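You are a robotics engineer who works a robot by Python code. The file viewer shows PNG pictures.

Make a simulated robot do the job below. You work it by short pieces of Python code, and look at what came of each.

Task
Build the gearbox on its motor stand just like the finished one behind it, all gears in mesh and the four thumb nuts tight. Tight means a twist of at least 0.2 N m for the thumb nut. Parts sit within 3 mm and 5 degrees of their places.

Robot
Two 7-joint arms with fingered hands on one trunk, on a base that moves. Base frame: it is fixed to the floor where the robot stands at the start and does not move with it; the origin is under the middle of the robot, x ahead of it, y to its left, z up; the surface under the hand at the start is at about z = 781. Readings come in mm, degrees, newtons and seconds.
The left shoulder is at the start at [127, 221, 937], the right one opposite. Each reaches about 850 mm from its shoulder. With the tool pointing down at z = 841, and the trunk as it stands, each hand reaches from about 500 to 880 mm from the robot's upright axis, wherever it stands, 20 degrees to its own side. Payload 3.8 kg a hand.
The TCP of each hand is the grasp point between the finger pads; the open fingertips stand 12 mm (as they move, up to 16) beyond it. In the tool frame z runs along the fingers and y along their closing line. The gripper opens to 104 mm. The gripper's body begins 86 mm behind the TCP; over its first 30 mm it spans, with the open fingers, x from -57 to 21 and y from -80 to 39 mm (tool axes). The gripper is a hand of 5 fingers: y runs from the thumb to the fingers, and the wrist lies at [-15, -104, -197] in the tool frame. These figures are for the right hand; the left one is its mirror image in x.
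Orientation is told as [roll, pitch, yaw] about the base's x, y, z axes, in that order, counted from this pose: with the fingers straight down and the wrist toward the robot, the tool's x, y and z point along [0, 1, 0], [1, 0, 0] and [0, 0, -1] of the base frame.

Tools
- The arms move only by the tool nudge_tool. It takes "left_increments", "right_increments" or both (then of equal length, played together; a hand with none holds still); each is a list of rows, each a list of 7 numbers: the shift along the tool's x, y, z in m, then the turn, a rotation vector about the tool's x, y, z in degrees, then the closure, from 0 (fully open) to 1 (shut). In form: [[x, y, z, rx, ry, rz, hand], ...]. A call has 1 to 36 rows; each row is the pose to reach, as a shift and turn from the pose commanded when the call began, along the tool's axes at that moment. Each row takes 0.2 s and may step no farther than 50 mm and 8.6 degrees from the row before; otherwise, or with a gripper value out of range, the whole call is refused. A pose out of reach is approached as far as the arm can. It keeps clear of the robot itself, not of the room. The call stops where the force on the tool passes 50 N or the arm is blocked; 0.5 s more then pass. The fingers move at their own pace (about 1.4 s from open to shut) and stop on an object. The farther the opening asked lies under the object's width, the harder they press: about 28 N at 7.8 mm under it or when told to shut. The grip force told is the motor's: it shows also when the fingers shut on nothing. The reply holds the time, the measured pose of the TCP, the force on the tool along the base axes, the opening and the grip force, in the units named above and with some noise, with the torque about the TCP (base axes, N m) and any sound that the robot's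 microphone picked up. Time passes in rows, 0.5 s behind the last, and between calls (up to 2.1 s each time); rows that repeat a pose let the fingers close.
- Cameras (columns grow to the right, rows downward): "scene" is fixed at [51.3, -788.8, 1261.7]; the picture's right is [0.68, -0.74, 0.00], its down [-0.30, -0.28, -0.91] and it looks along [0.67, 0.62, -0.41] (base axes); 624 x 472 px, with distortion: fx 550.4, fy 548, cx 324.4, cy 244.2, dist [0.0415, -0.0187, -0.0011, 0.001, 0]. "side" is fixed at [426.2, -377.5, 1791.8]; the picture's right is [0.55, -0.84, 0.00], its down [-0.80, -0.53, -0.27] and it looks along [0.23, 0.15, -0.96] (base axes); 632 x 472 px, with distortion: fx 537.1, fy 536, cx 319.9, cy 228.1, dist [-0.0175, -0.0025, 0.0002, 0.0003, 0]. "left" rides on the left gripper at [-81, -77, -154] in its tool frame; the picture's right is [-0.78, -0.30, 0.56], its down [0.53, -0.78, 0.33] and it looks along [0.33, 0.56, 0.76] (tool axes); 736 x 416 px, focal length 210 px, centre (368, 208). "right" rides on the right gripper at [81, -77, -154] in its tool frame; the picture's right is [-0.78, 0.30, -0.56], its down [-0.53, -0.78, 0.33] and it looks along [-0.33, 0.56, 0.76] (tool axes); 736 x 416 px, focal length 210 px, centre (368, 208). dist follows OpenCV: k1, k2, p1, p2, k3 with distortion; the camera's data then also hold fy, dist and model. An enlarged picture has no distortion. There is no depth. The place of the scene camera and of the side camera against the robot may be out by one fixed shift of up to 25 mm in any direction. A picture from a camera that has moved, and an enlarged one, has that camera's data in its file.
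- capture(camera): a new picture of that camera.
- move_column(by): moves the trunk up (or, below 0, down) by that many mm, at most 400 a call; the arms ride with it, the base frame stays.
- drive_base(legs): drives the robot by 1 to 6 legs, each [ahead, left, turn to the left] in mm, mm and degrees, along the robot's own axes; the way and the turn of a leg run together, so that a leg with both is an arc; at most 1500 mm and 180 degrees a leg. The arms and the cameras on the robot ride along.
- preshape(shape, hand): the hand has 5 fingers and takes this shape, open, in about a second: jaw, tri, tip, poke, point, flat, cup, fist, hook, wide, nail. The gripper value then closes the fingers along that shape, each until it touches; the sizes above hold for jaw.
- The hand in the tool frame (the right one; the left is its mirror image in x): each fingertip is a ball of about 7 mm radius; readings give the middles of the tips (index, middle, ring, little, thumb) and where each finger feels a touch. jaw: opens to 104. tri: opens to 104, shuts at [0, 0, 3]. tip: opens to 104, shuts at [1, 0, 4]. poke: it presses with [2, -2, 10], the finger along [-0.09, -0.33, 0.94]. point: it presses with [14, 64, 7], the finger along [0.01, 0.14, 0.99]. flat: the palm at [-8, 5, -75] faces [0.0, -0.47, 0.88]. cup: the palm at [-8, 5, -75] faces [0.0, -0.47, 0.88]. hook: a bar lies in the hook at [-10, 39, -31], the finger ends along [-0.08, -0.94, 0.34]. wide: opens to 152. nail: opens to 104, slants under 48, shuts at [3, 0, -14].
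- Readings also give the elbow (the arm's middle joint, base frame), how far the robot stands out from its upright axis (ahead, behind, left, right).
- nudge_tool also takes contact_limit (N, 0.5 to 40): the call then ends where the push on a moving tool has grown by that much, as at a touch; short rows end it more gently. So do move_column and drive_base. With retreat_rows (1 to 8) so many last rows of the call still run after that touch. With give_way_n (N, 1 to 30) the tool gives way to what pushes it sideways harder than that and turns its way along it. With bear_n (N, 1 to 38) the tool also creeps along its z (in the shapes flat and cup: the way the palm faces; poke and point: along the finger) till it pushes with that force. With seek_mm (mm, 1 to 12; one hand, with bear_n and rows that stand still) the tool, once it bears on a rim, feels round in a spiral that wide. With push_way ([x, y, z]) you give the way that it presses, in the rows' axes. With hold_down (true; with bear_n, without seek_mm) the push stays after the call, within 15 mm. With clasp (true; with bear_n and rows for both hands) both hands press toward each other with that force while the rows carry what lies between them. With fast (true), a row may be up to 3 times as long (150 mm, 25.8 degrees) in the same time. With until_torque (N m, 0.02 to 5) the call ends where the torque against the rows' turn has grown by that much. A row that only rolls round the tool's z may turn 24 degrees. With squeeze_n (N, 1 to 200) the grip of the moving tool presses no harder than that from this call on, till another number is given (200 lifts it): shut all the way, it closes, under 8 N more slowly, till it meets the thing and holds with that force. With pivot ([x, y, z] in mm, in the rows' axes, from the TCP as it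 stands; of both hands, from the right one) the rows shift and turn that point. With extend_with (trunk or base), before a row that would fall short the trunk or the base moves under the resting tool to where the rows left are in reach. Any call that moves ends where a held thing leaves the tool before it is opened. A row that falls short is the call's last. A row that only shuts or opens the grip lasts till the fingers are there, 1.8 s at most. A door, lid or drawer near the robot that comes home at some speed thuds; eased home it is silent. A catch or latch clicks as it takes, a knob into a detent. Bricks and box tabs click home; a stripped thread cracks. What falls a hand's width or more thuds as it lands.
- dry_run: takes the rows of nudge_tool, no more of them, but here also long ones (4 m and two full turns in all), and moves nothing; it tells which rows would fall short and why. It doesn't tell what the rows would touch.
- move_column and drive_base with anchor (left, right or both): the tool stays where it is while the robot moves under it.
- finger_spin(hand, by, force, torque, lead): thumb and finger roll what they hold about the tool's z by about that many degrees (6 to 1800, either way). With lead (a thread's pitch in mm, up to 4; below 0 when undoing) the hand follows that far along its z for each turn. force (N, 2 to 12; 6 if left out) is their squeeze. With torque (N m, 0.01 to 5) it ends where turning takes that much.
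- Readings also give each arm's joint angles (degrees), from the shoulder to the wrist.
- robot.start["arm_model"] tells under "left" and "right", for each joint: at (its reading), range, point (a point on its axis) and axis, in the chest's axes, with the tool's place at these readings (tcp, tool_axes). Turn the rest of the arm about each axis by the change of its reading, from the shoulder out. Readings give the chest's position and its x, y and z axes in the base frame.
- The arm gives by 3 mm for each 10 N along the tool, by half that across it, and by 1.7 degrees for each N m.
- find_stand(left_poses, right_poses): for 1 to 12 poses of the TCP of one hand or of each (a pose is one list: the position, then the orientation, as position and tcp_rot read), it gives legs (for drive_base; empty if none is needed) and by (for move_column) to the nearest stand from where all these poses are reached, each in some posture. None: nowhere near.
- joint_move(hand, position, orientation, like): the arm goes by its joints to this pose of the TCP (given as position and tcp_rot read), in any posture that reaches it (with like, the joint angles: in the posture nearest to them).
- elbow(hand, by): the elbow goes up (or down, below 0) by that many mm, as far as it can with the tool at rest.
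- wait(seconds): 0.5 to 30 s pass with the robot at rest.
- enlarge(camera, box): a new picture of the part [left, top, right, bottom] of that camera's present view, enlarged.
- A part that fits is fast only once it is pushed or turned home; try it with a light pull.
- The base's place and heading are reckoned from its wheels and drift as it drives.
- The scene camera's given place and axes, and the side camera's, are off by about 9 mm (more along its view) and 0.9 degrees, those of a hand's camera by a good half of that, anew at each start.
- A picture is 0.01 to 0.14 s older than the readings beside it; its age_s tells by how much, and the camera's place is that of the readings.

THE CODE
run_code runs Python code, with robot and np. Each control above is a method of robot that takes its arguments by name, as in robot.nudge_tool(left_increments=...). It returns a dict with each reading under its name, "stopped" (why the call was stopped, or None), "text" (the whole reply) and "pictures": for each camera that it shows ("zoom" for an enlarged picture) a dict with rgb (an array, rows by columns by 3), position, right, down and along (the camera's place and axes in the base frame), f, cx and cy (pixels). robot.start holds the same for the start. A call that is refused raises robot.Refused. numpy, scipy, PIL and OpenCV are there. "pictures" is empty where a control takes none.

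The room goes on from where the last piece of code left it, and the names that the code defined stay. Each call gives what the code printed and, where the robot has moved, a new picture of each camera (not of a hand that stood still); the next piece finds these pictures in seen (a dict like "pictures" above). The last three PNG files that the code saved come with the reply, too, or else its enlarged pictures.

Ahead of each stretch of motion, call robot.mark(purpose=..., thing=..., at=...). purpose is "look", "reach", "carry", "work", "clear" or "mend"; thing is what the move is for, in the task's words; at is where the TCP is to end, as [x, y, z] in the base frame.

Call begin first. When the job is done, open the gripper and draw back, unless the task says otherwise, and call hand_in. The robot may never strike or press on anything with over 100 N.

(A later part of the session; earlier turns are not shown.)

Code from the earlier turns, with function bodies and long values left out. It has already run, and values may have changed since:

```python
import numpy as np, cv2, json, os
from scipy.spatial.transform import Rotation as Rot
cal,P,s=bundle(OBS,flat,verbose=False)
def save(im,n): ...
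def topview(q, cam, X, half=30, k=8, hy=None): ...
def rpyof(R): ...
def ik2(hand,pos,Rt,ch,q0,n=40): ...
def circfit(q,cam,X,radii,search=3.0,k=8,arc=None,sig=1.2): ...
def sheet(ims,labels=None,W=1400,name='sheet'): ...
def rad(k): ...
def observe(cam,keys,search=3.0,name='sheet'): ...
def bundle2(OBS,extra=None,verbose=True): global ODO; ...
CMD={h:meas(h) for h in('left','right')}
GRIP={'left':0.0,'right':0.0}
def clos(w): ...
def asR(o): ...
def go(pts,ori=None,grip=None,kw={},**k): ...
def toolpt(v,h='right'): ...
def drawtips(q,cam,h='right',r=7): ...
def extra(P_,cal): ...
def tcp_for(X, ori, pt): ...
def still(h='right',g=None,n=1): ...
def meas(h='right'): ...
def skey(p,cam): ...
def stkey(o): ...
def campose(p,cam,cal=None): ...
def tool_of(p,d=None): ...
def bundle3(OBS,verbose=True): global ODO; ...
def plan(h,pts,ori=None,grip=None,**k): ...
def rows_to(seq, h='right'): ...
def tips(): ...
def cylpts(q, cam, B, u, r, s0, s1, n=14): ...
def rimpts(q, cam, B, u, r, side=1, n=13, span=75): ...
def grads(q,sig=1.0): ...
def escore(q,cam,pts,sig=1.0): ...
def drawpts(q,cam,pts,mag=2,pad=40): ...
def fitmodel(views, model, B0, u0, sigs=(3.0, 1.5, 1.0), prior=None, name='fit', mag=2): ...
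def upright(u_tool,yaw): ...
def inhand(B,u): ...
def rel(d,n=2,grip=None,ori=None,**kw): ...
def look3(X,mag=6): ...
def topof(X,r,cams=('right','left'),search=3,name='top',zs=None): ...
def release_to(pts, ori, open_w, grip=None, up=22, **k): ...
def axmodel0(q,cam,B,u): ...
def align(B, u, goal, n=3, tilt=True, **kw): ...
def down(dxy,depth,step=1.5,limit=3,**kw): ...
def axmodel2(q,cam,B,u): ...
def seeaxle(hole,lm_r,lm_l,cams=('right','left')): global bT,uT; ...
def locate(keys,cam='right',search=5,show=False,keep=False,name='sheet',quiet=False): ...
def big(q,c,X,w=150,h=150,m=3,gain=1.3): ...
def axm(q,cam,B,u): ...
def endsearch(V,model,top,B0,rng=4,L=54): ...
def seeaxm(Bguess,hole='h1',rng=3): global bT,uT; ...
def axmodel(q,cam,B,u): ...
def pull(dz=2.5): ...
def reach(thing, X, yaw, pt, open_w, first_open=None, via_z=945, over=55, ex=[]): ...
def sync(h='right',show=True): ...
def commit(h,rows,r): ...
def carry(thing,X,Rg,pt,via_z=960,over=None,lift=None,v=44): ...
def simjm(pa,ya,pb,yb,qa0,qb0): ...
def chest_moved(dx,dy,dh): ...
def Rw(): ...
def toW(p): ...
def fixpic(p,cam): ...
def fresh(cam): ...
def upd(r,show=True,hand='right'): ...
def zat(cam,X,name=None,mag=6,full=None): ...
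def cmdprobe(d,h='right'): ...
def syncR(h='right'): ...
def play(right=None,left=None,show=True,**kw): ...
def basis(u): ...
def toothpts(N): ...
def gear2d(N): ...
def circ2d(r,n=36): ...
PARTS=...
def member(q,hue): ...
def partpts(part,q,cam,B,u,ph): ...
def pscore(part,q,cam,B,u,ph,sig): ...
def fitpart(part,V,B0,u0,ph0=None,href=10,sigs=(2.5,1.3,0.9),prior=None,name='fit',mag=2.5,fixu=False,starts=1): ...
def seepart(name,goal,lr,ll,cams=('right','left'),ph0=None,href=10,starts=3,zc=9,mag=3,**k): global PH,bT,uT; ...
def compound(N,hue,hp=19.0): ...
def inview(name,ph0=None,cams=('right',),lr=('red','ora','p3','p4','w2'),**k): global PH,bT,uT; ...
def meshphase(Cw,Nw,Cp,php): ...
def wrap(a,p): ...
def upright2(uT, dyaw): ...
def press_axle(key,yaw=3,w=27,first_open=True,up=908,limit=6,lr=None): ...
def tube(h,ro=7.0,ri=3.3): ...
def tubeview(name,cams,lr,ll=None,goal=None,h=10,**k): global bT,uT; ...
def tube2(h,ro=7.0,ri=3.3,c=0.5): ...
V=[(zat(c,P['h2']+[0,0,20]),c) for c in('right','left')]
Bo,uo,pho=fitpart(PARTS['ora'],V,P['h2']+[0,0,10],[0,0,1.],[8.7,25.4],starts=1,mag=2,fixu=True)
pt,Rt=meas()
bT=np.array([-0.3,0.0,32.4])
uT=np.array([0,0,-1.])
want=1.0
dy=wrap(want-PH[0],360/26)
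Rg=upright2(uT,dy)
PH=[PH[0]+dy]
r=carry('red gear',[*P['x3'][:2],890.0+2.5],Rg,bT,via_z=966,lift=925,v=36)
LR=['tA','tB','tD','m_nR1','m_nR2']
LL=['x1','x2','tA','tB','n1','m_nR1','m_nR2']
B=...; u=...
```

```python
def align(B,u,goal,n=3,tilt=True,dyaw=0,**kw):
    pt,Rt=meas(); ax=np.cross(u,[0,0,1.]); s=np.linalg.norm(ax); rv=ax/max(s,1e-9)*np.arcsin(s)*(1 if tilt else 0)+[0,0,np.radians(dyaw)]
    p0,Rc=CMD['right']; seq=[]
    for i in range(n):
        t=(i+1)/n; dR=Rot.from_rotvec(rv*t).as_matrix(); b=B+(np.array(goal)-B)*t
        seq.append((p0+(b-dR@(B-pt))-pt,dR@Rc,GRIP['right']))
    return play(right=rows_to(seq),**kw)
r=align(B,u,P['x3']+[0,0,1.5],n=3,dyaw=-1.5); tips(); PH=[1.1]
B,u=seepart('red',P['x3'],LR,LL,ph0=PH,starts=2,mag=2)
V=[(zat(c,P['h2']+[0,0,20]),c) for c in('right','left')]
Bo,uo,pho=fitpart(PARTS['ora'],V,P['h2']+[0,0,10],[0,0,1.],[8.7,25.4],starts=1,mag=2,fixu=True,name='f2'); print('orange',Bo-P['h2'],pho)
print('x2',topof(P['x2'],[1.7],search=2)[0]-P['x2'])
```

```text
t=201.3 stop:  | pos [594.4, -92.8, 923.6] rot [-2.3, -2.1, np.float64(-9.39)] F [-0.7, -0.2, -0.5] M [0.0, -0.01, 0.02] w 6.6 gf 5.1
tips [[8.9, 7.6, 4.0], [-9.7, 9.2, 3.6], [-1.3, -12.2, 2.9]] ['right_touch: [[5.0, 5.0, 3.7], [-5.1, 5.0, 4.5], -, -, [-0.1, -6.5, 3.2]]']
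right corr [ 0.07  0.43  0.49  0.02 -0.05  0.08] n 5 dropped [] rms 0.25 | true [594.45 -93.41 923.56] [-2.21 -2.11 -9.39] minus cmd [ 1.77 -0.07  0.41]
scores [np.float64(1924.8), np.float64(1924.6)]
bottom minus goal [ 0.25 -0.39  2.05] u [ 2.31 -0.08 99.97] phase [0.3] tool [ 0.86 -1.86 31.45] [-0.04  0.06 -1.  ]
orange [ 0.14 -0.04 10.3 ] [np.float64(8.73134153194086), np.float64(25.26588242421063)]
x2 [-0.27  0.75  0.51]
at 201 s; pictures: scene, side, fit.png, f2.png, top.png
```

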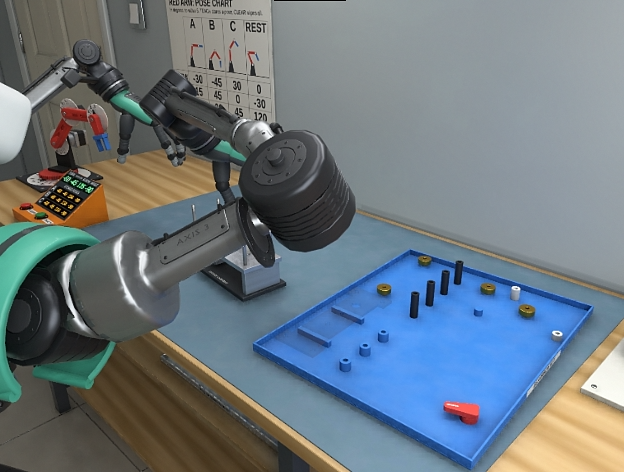

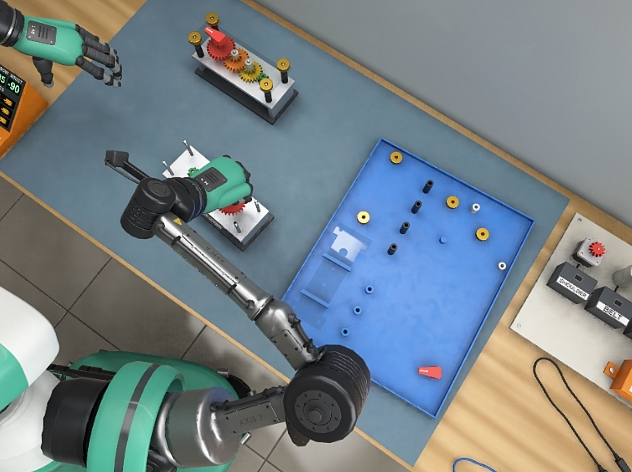

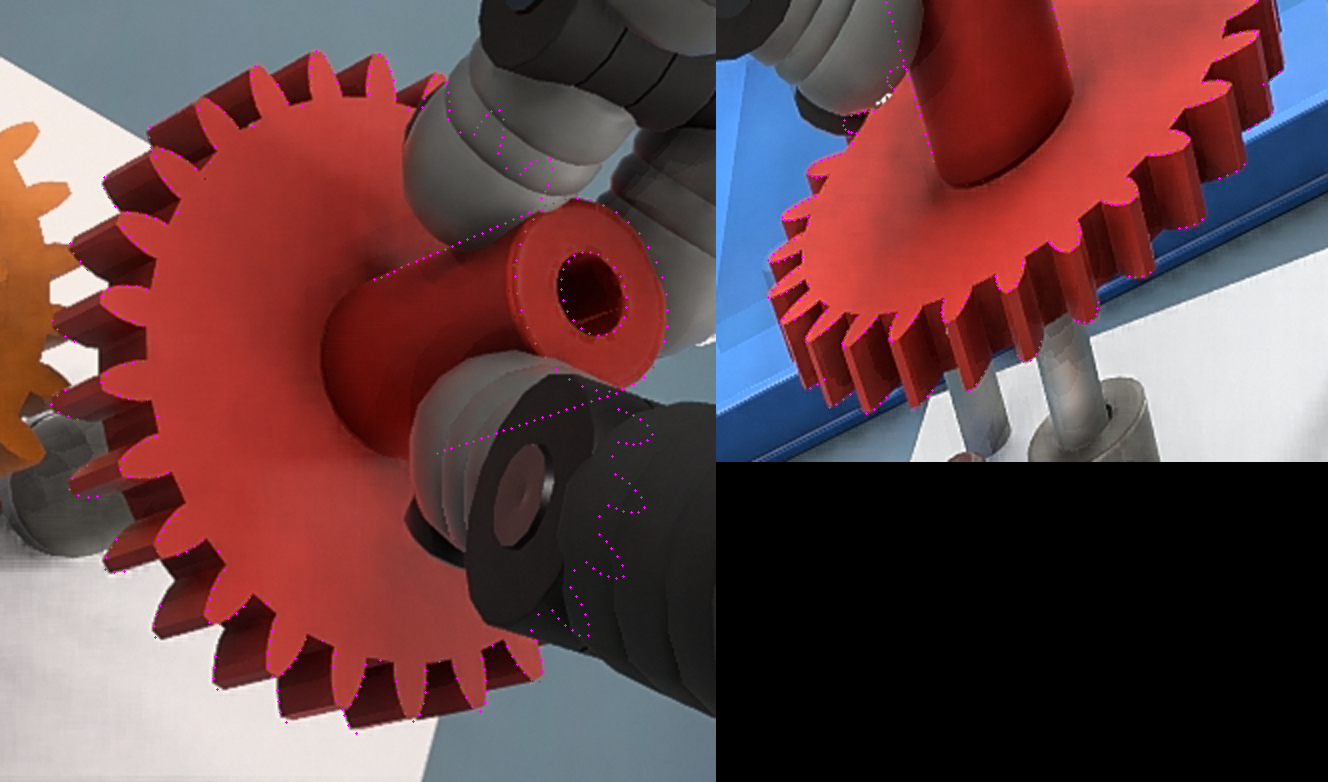

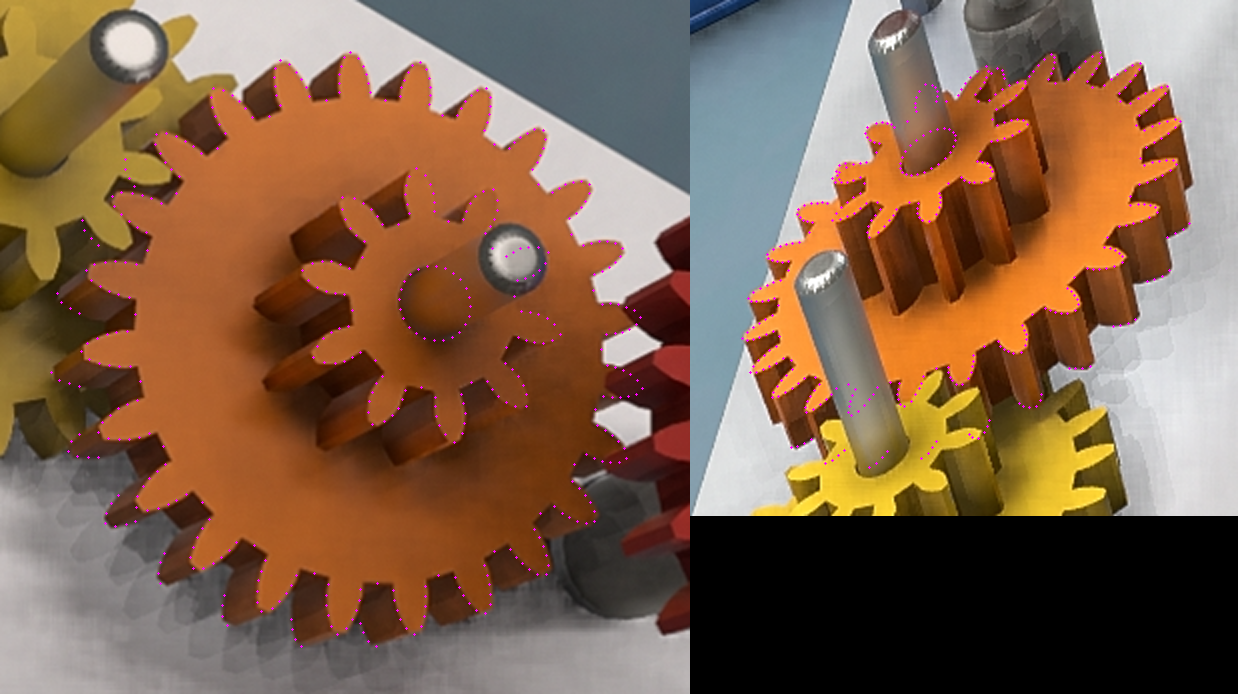

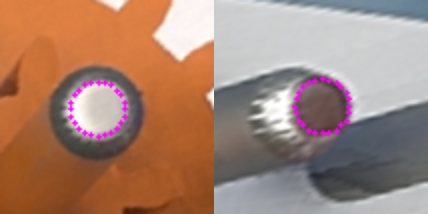

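```python
def thread(B,u,goal,depth,dyaw=0,step=1.0,limit=1.5,above=0.6,**kw):
    pt,Rt=meas(); ax=np.cross(u,[0,0,1.]); s=np.linalg.norm(ax); rv=ax/max(s,1e-9)*np.arcsin(s)+[0,0,np.radians(dyaw)]
    p0,Rc=CMD['right']; seq=[]; g=GRIP['right']; G=np.array(goal,float)+[0,0,min(above,B[2]-goal[2])]
    n=max(2,int(np.ceil(np.linalg.norm(G-B)/1.5)))
    for i in range(n):
        t=(i+1)/n; dR=Rot.from_rotvec(rv*t).as_matrix(); b=B+(G-B)*t
        seq.append((p0+(b-dR@(B-pt))-pt,dR@Rc,g))
    L=G[2]-goal[2]+depth; m=int(np.ceil(L/step)); pe,Re,_=seq[-1]
    seq+=[(pe-[0,0,L*(i+1)/m],Re,g) for i in range(m)]
    r=play(right=rows_to(seq),contact_limit=limit,**kw); print('went down',p0[2]-CMD['right'][0][2],'of',B[2]-goal[2]+depth); tips(); return r
r=thread(B,u,P['x3'],6.0,dyaw=0.6)
B,u=seepart('red',P['x3'],LR,LL,ph0=[1.0],starts=1,mag=2)
```

```text
t=203.4 stop:  | pos [593.0, -93.4, 914.6] rot [-2.0, -3.5, np.float64(-8.69)] F [0.2, -0.6, -0.5] M [0.03, -0.02, -0.04] w 6.1 gf 5.2
went down 8.045704052742053 of 8.054523994662077
tips [[8.9, 7.6, 4.0], [-7.6, 9.4, 3.3], [0.2, -12.6, 3.8]] ['right_touch: [[5.5, 4.9, 4.2], [-5.2, 4.7, 4.2], -, -, [0.3, -7.1, 3.2]]']
right corr [-0.38  0.18  0.22  0.   -0.07 -0.02] n 5 dropped [] rms 0.36 | true [593.16 -92.84 915.59] [-2.   -3.67 -8.76] minus cmd [1.46 0.08 0.49]
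bottom minus goal [-0.23  0.15 -6.25] u [-0.94  0.73 99.99] phase [13.28] tool [ 0.85 -1.94 31.77] [-0.03  0.05 -1.  ]
at 203 s; pictures: scene, right, side, fit.png
```

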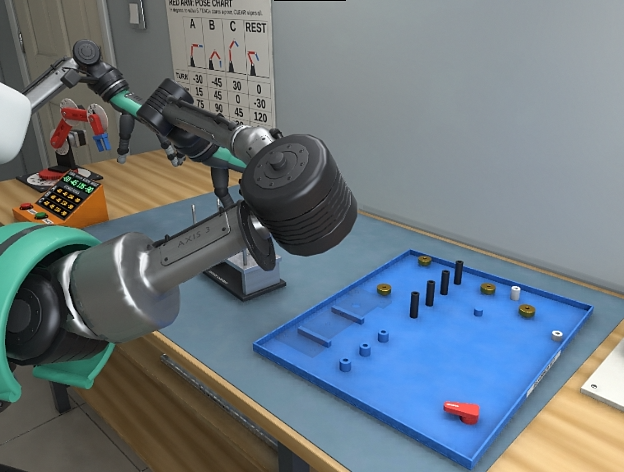

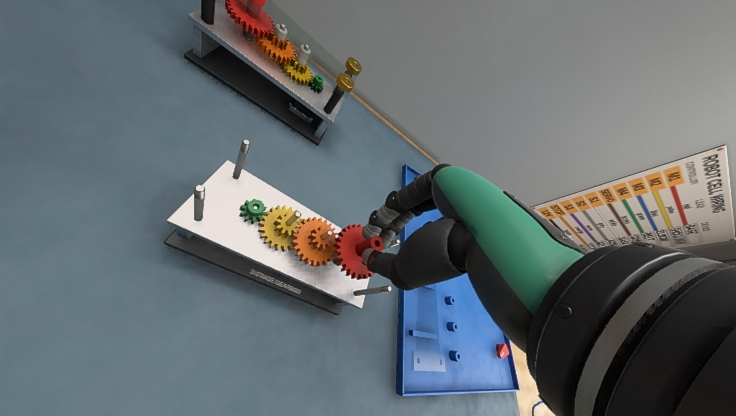

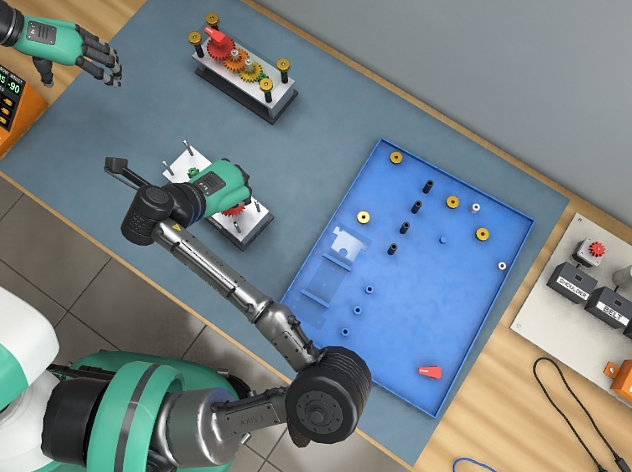

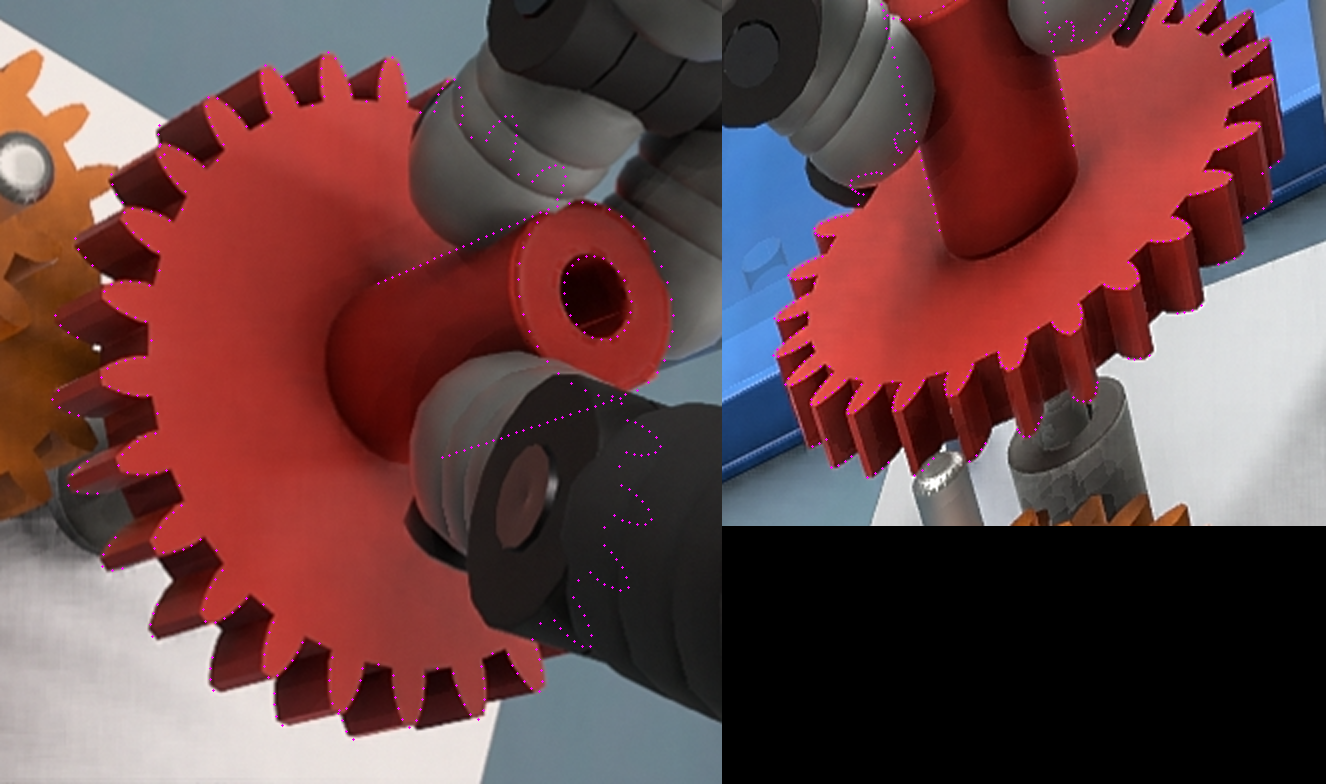

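```python
r=align(B,u,[B[0]+0.15,B[1]-0.1,874.8],n=7,dyaw=1.4,contact_limit=1.5); tips()
B,u=seepart('red',P['x3'],LR,LL,ph0=[1.0],starts=1,mag=2); print(B)
V=[(zat(c,P['h2']+[0,0,20]),c) for c in('right','left')]
Bo,uo,pho=fitpart(PARTS['ora'],V,P['h2']+[0,0,10],[0,0,1.],[8.7,25.4],starts=1,mag=2,fixu=True,name='f2'); print('orange',Bo-P['h2'],pho,meshphase(P['h3'],26,P['h2'],pho[1]))
```

```text
t=205.2 stop:  | pos [592.5, -92.7, 907.5] rot [-1.7, -3.2, np.float64(-7.69)] F [-0.8, 0.6, -0.1] M [-0.01, 0.0, -0.01] w 3.5 gf 5.4
   >> heard: pop
tips [[8.9, 7.6, 4.0], [-7.9, 8.4, 3.4], [-1.1, -13.3, 4.8]] ['right_touch: [[4.9, 5.1, 4.7], [-4.6, 5.4, 3.7], -, -, [-0.8, -6.6, 3.8]]']
right corr [ 0.27 -0.92 -0.55 -0.05 -0.05 -0.04] n 5 dropped [] rms 0.29 | true [593.63 -93.27 907.07] [-1.66 -3.25 -7.8 ] minus cmd [ 1.48 -0.03  0.92]
bottom minus goal [  0.64  -0.08 -14.84] u [-3.96 -0.12 99.92] phase [2.9] tool [ 0.92 -1.35 31.88] [-0.04  0.02 -1.  ]
[594.09 -93.33 875.16]
orange [ 0.24 -0.12 10.17] [np.float64(8.714075467130586), np.float64(25.07248455566449)] 1.147861998705892
at 205 s; pictures: scene, right, side, fit.png, f2.png
```

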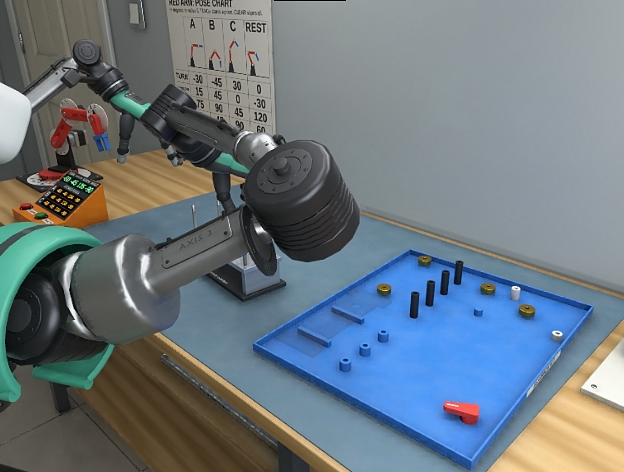

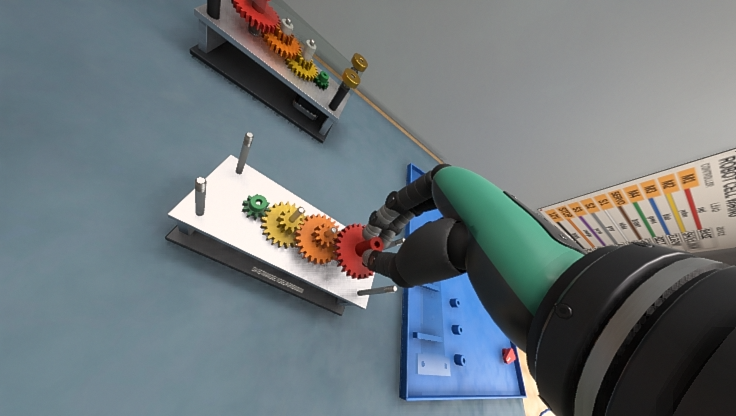

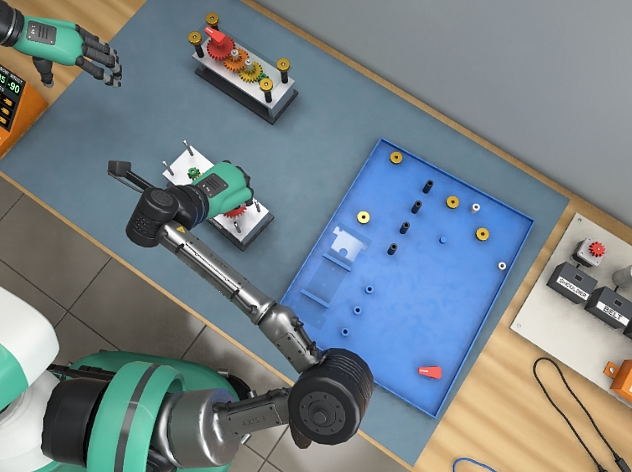

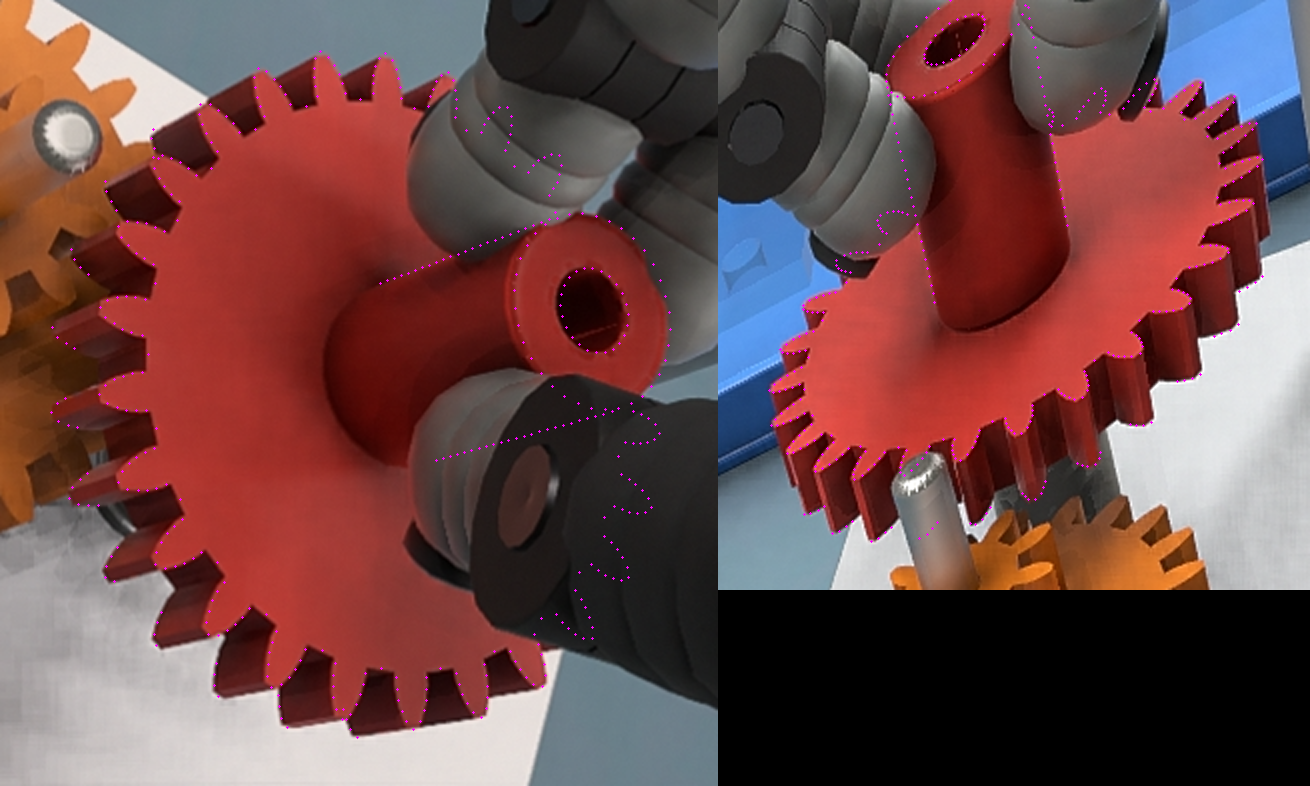

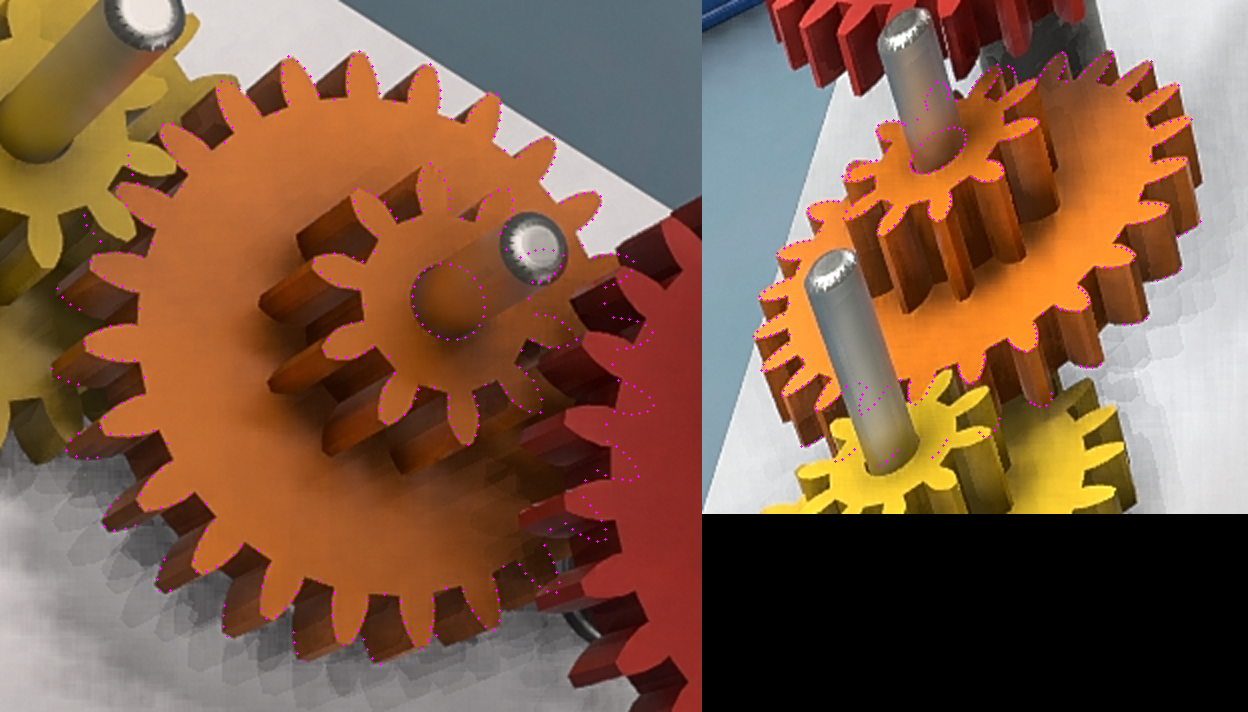

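```python
robot.mark(purpose='mend',thing='axle 3 under the red gear',at=[594,-93,930])
pt,Rt=meas(); p0,Rc=CMD['right']; Q=B+u*14; ax=np.cross(u,[0,0,1.]); rv=ax/np.linalg.norm(ax)*np.arcsin(np.linalg.norm(ax))*0.8; seq=[]
for t,dz in((.5,0.5),(1,2),(1,5),(1,9),(1,13),(1,17),(1,21),(1,24)):
    dR=Rot.from_rotvec(rv*t).as_matrix(); seq.append((p0+(Q+[0,0,dz]-dR@(Q-pt))-pt,dR@Rc,1.0))
r=play(right=rows_to(seq),contact_limit=2); tips()
look3([593.5,-93.1,885])
```

```text
t=207.2 stop:  | pos [593.4, -92.9, 930.3] rot [-1.9, -1.0, np.float64(-7.29)] F [0.7, 0.6, -0.3] M [-0.02, 0.04, 0.05] w 5.0 gf 4.2
tips [[8.9, 7.6, 4.0], [-7.9, 8.4, 3.4], [-0.4, -12.9, 2.5]] ['right_touch: [[5.7, 4.7, 3.9], [-4.5, 4.8, 4.6], -, -, [0.5, -7.5, 3.4]]']
at 207 s; pictures: scene, right, side, look.png
```

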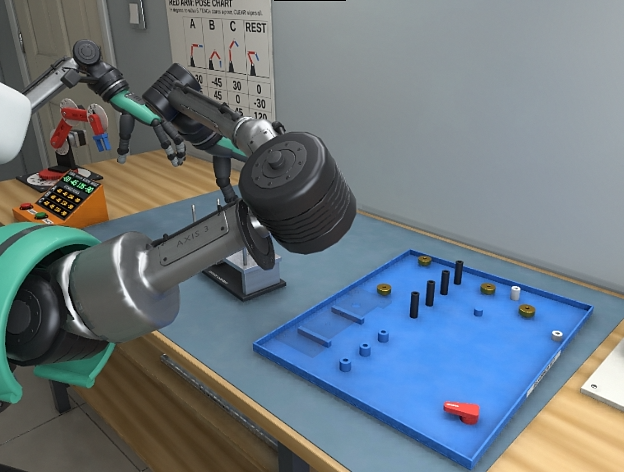

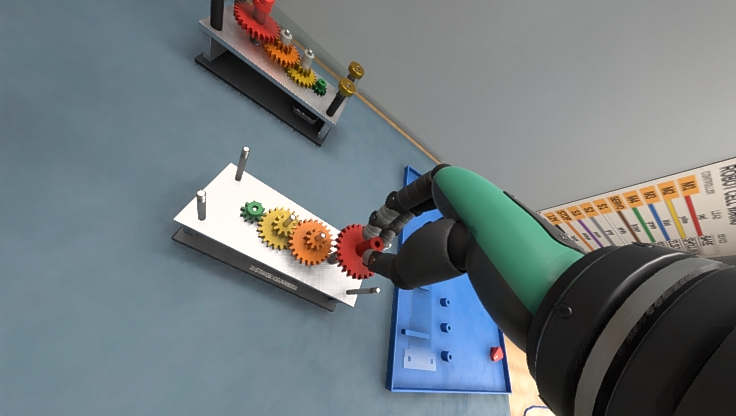

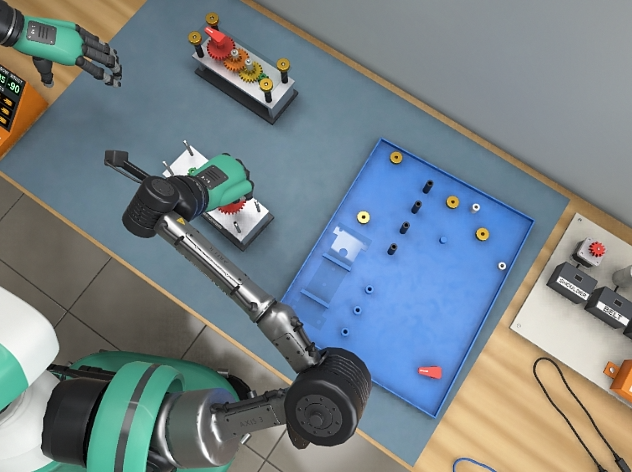

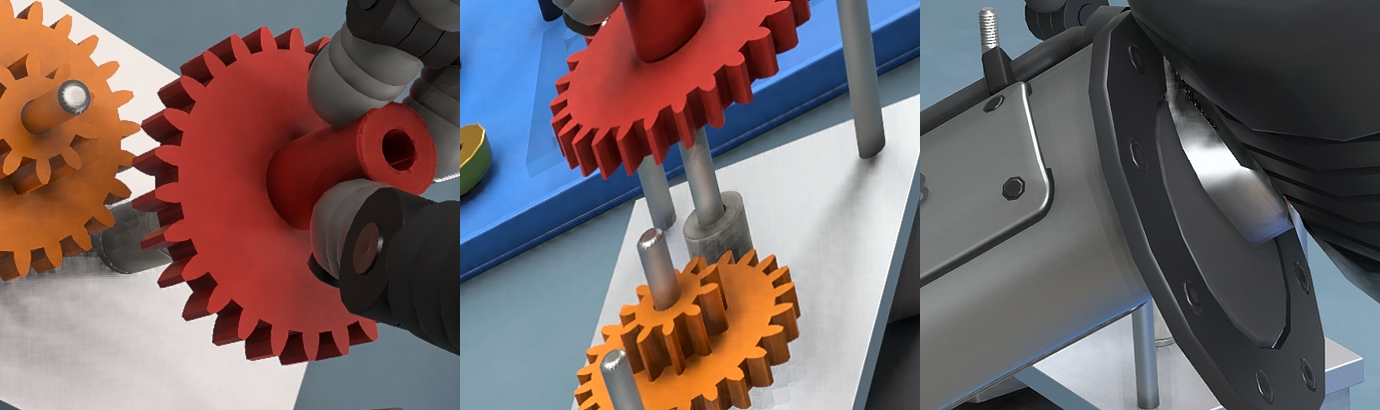

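```python
r=go([CMD['right'][0]+[0,0,20]],v=10,acc=6); tips()
look3([593.5,-93.1,890])
locate(LL,cam='left',search=3,quiet=True); q=zat('left',P['x3']); Y,s,vis=circfit(q,'left',P['x3'],[1.7],3); print(Y-P['x3'])
fresh('side'); save(topview(zat('side',[605,-200,781],mag=3),'side',[605,-200,781],70,4),'t1')
```

```text
t=208.4 stop:  | pos [592.5, -92.8, 951.0] rot [-1.9, -1.0, np.float64(-7.29)] F [-0.2, 0.6, -0.9] M [0.04, -0.01, 0.02] w 5.0 gf 4.7
tips [[8.9, 7.6, 4.0], [-7.9, 8.4, 3.4], [-0.4, -12.9, 2.5]] ['right_touch: [[4.4, 4.9, 3.6], [-5.1, 5.2, 3.7], -, -, [-0.6, -7.3, 2.7]]']
[-0.02  0.86  0.  ]
at 208 s; pictures: scene, right, side, look.png, t1.png
```

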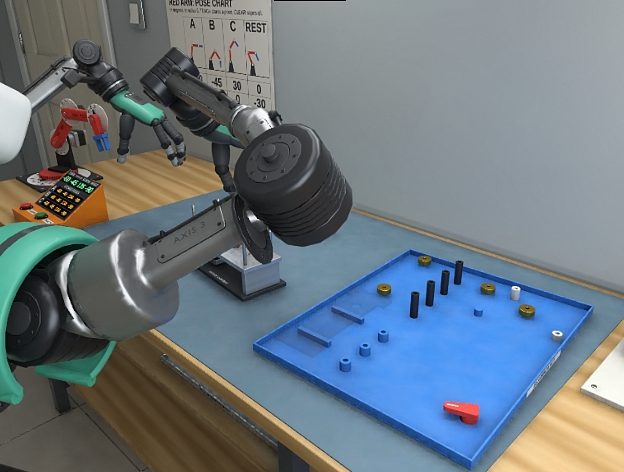

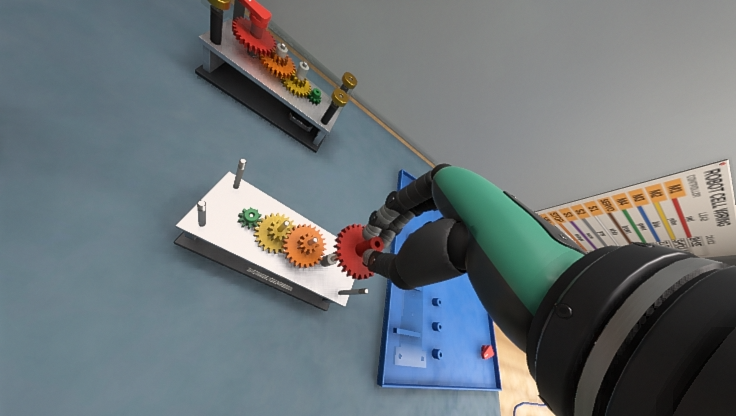

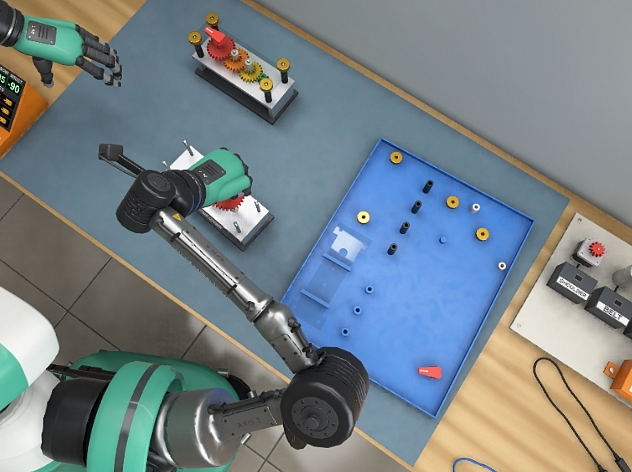

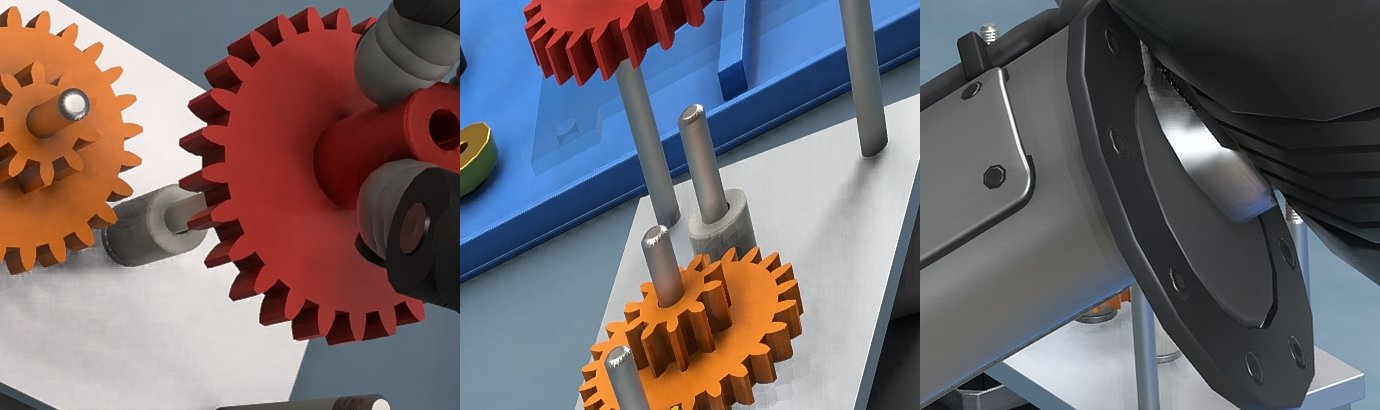

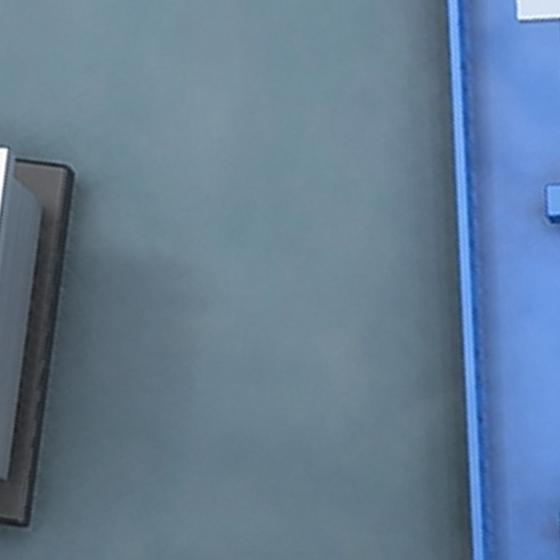

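```python
Rg=upright2(uT,0); tgt=tcp_for([605,-200,787.5],Rg,bT)-np.array([1.3,0,0]); p0=CMD['right'][0]
rows=plan('right',[[tgt[0],tgt[1],p0[2]],tgt],Rg,blend=30,v=36,acc=10); print(robot.dry_run(right_increments=rows)['text'][:80])
robot.mark(purpose='mend',thing='red gear set aside while axle 3 is pressed',at=(tgt-[0,0,5]).tolist())
r=play(right=rows); tips(); print(r['right_elbow'])
r=down([0,0],7.5,step=1.0,limit=1.2); tips()
B,u=inview('red',[2.9],cams=('right','side'),lr=('tC','tD','n2','n1','p4','x3'),starts=1)
```

```text
every row is in reach
right fingertips at the last pose, as now bent (base frame
t=210.8 stop:  | pos [605.5, -201.1, 820.7] rot [-1.9, -1.0, np.float64(-7.29)] F [-0.6, -0.3, -0.7] M [0.0, 0.0, -0.02] w 4.8 gf 4.9
tips [[8.9, 7.6, 4.0], [-7.9, 8.4, 3.4], [-0.2, -13.5, 3.0]] ['right_touch: [[4.6, 4.8, 4.0], [-4.9, 4.9, 3.4], -, -, [0.0, -7.0, 2.6]]']
[366.6, -480.7, 921.6]
t=212.8 stop: stopped in row 8 (right hand): the force on the tool changed by as muc | pos [605.0, -200.3, 813.6] rot [-1.9, -1.0, np.float64(-7.29)] F [-0.7, 0.3, 1.0] M [-0.02, 0.02, 0.03] w 4.7 gf 5.1
   sync [ 604.84 -200.22  813.9 ] moved [ 0.33 -0.32 -0.48]
tips [[8.9, 7.6, 4.0], [-7.9, 8.4, 3.4], [-0.2, -13.5, 3.0]] ['right_touch: [[5.5, 5.1, 3.9], [-4.9, 2.9, 2.9], -, -, [-0.4, -7.1, 3.3]]']
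B [ 605.34 -200.71  781.95] u [ 0.28 -1.43 99.99] phase [1.13] tool [ 0.74 -1.1  32.38] [ -4.65   2.18 -99.87]
at 213 s; pictures: scene, right, side, fit.png
```

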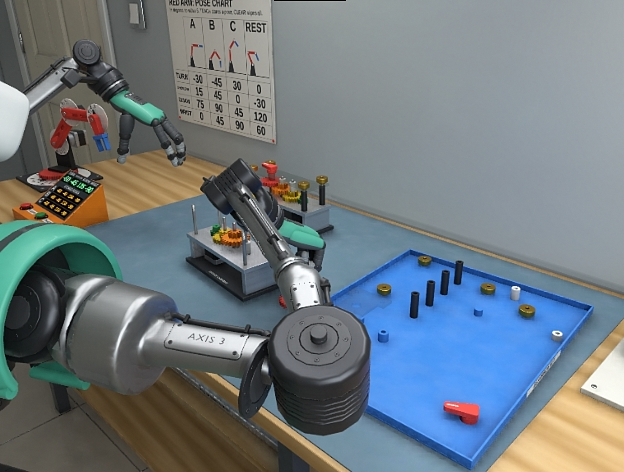

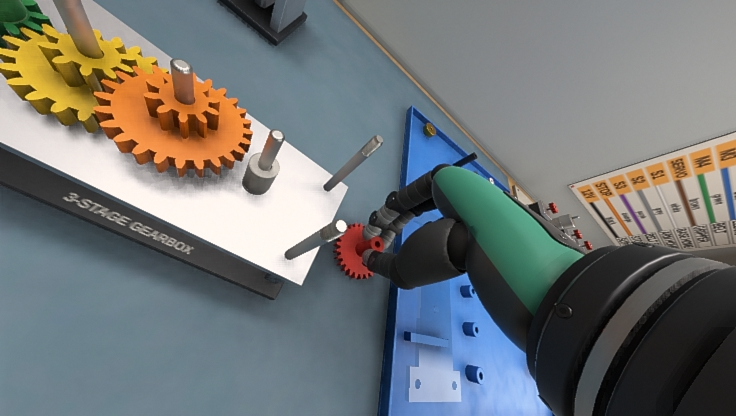

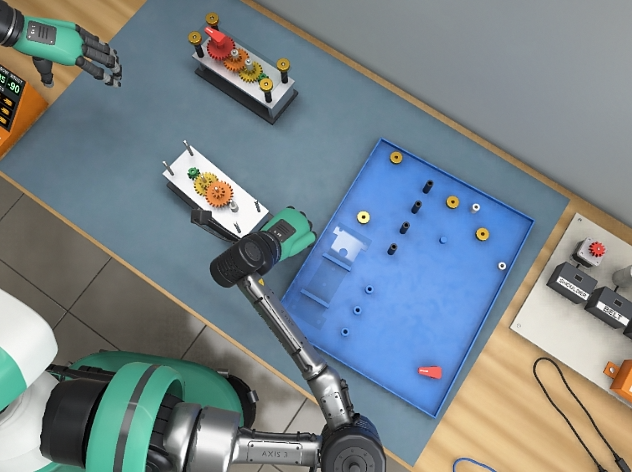

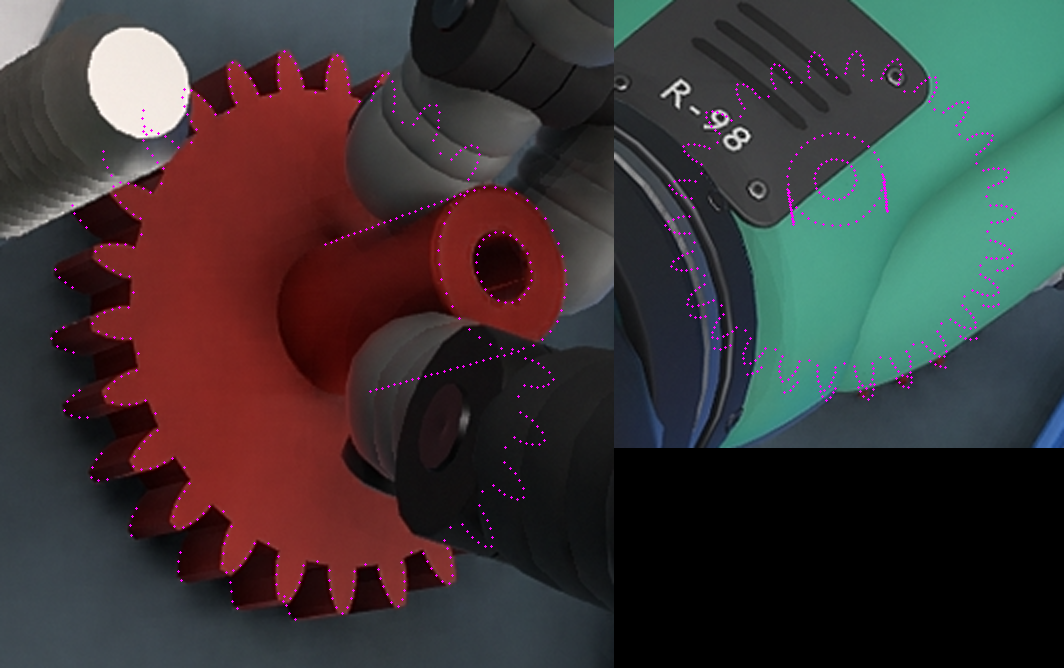

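```python
robot.mark(purpose='mend',thing='axle 3',at=[571,-99,901])
r=play(right=still(g=clos(28))); tips()
B,u=inview('red',[1.1],cams=('right',),lr=('tC','tD','n2','n1','p4','x3'),starts=1,fixu=False); Bred=B.copy(); phred=PH[0]
p0=CMD['right'][0]; tip=np.array([8.6,21.3,4]); X=np.array([*P['x3'][:2],890.0]); BIAS=np.array([1.2,-0.1,0.0])
tgt=tcp_for(X+[0,0,2.5],-7,[tip[0],tip[1]+0.8,10.8])-BIAS
r=go([[p0[0],p0[1],928],[tgt[0],tgt[1],928],tgt],-7,blend=14,v=34,acc=10,ospan=(.4,.9)); tips()
locate(['tA','tB','x1','m_nR1','m_nR2']); pt,Rt=meas()
e=X-(pt+Rt@[tip[0],tip[1]+0.8,10.8]); print('axle top minus tip',e)
if np.hypot(*e[:2])<3: r=down(e[:2],-e[2]+4.5,step=0.9,limit=6); tips()
look3(P['x3'])
```

```text
t=214.7 stop:  | pos [604.6, -200.8, 813.3] rot [-1.9, -1.0, np.float64(-7.29)] F [0.0, 0.2, 0.0] M [-0.02, 0.01, 0.01] w 25.7 gf 0.1
tips [[8.9, 20.9, 3.6], [-7.9, 20.9, 3.3], [0.1, -22.3, 3.6]] ['right_mean force: [-0.02, 0.04, 0.55]']
B [ 605.6  -201.24  781.37] u [ -0.23  -0.74 100.  ] phase [0.98] tool [ 0.83 -0.46 32.65] [ -4.02   1.59 -99.91]
t=217.4 stop:  | pos [568.6, -98.1, 903.3] rot [-0.4, 0.1, np.float64(-6.89)] F [-0.2, -0.4, -0.5] M [0.0, -0.02, 0.01] w 25.7 gf 0.1
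tips [[8.9, 20.9, 3.6], [-7.9, 20.9, 3.3], [0.1, -22.3, 3.6]] []
right corr [ 0.54 -0.26 -0.26 -0.08  0.12 -0.04] n 5 dropped [] rms 0.74 | true [570.4  -99.   904.01] [-0.35  0.09 -6.84] minus cmd [ 1.14 -0.01  0.71]
axle top minus tip [ 0.1  -0.09 -3.13]
t=219.6 stop: stopped in row 8 (right hand): the force on the tool changed by as muc | pos [569.8, -98.8, 899.4] rot [0.0, -0.2, np.float64(-6.89)] F [0.6, -0.5, 0.4] M [0.01, 0.01, 0.01] w 27.6 gf 0.1
   sync [569.46 -99.09 900.63] moved [ 0.09 -0.01  0.96]
   >> heard: snap
tips [[8.5, 21.1, 2.8], [-7.9, 20.9, 3.3], [0.1, -22.3, 3.6]] []
at 220 s; pictures: scene, right, side, fit.png, look.png
```

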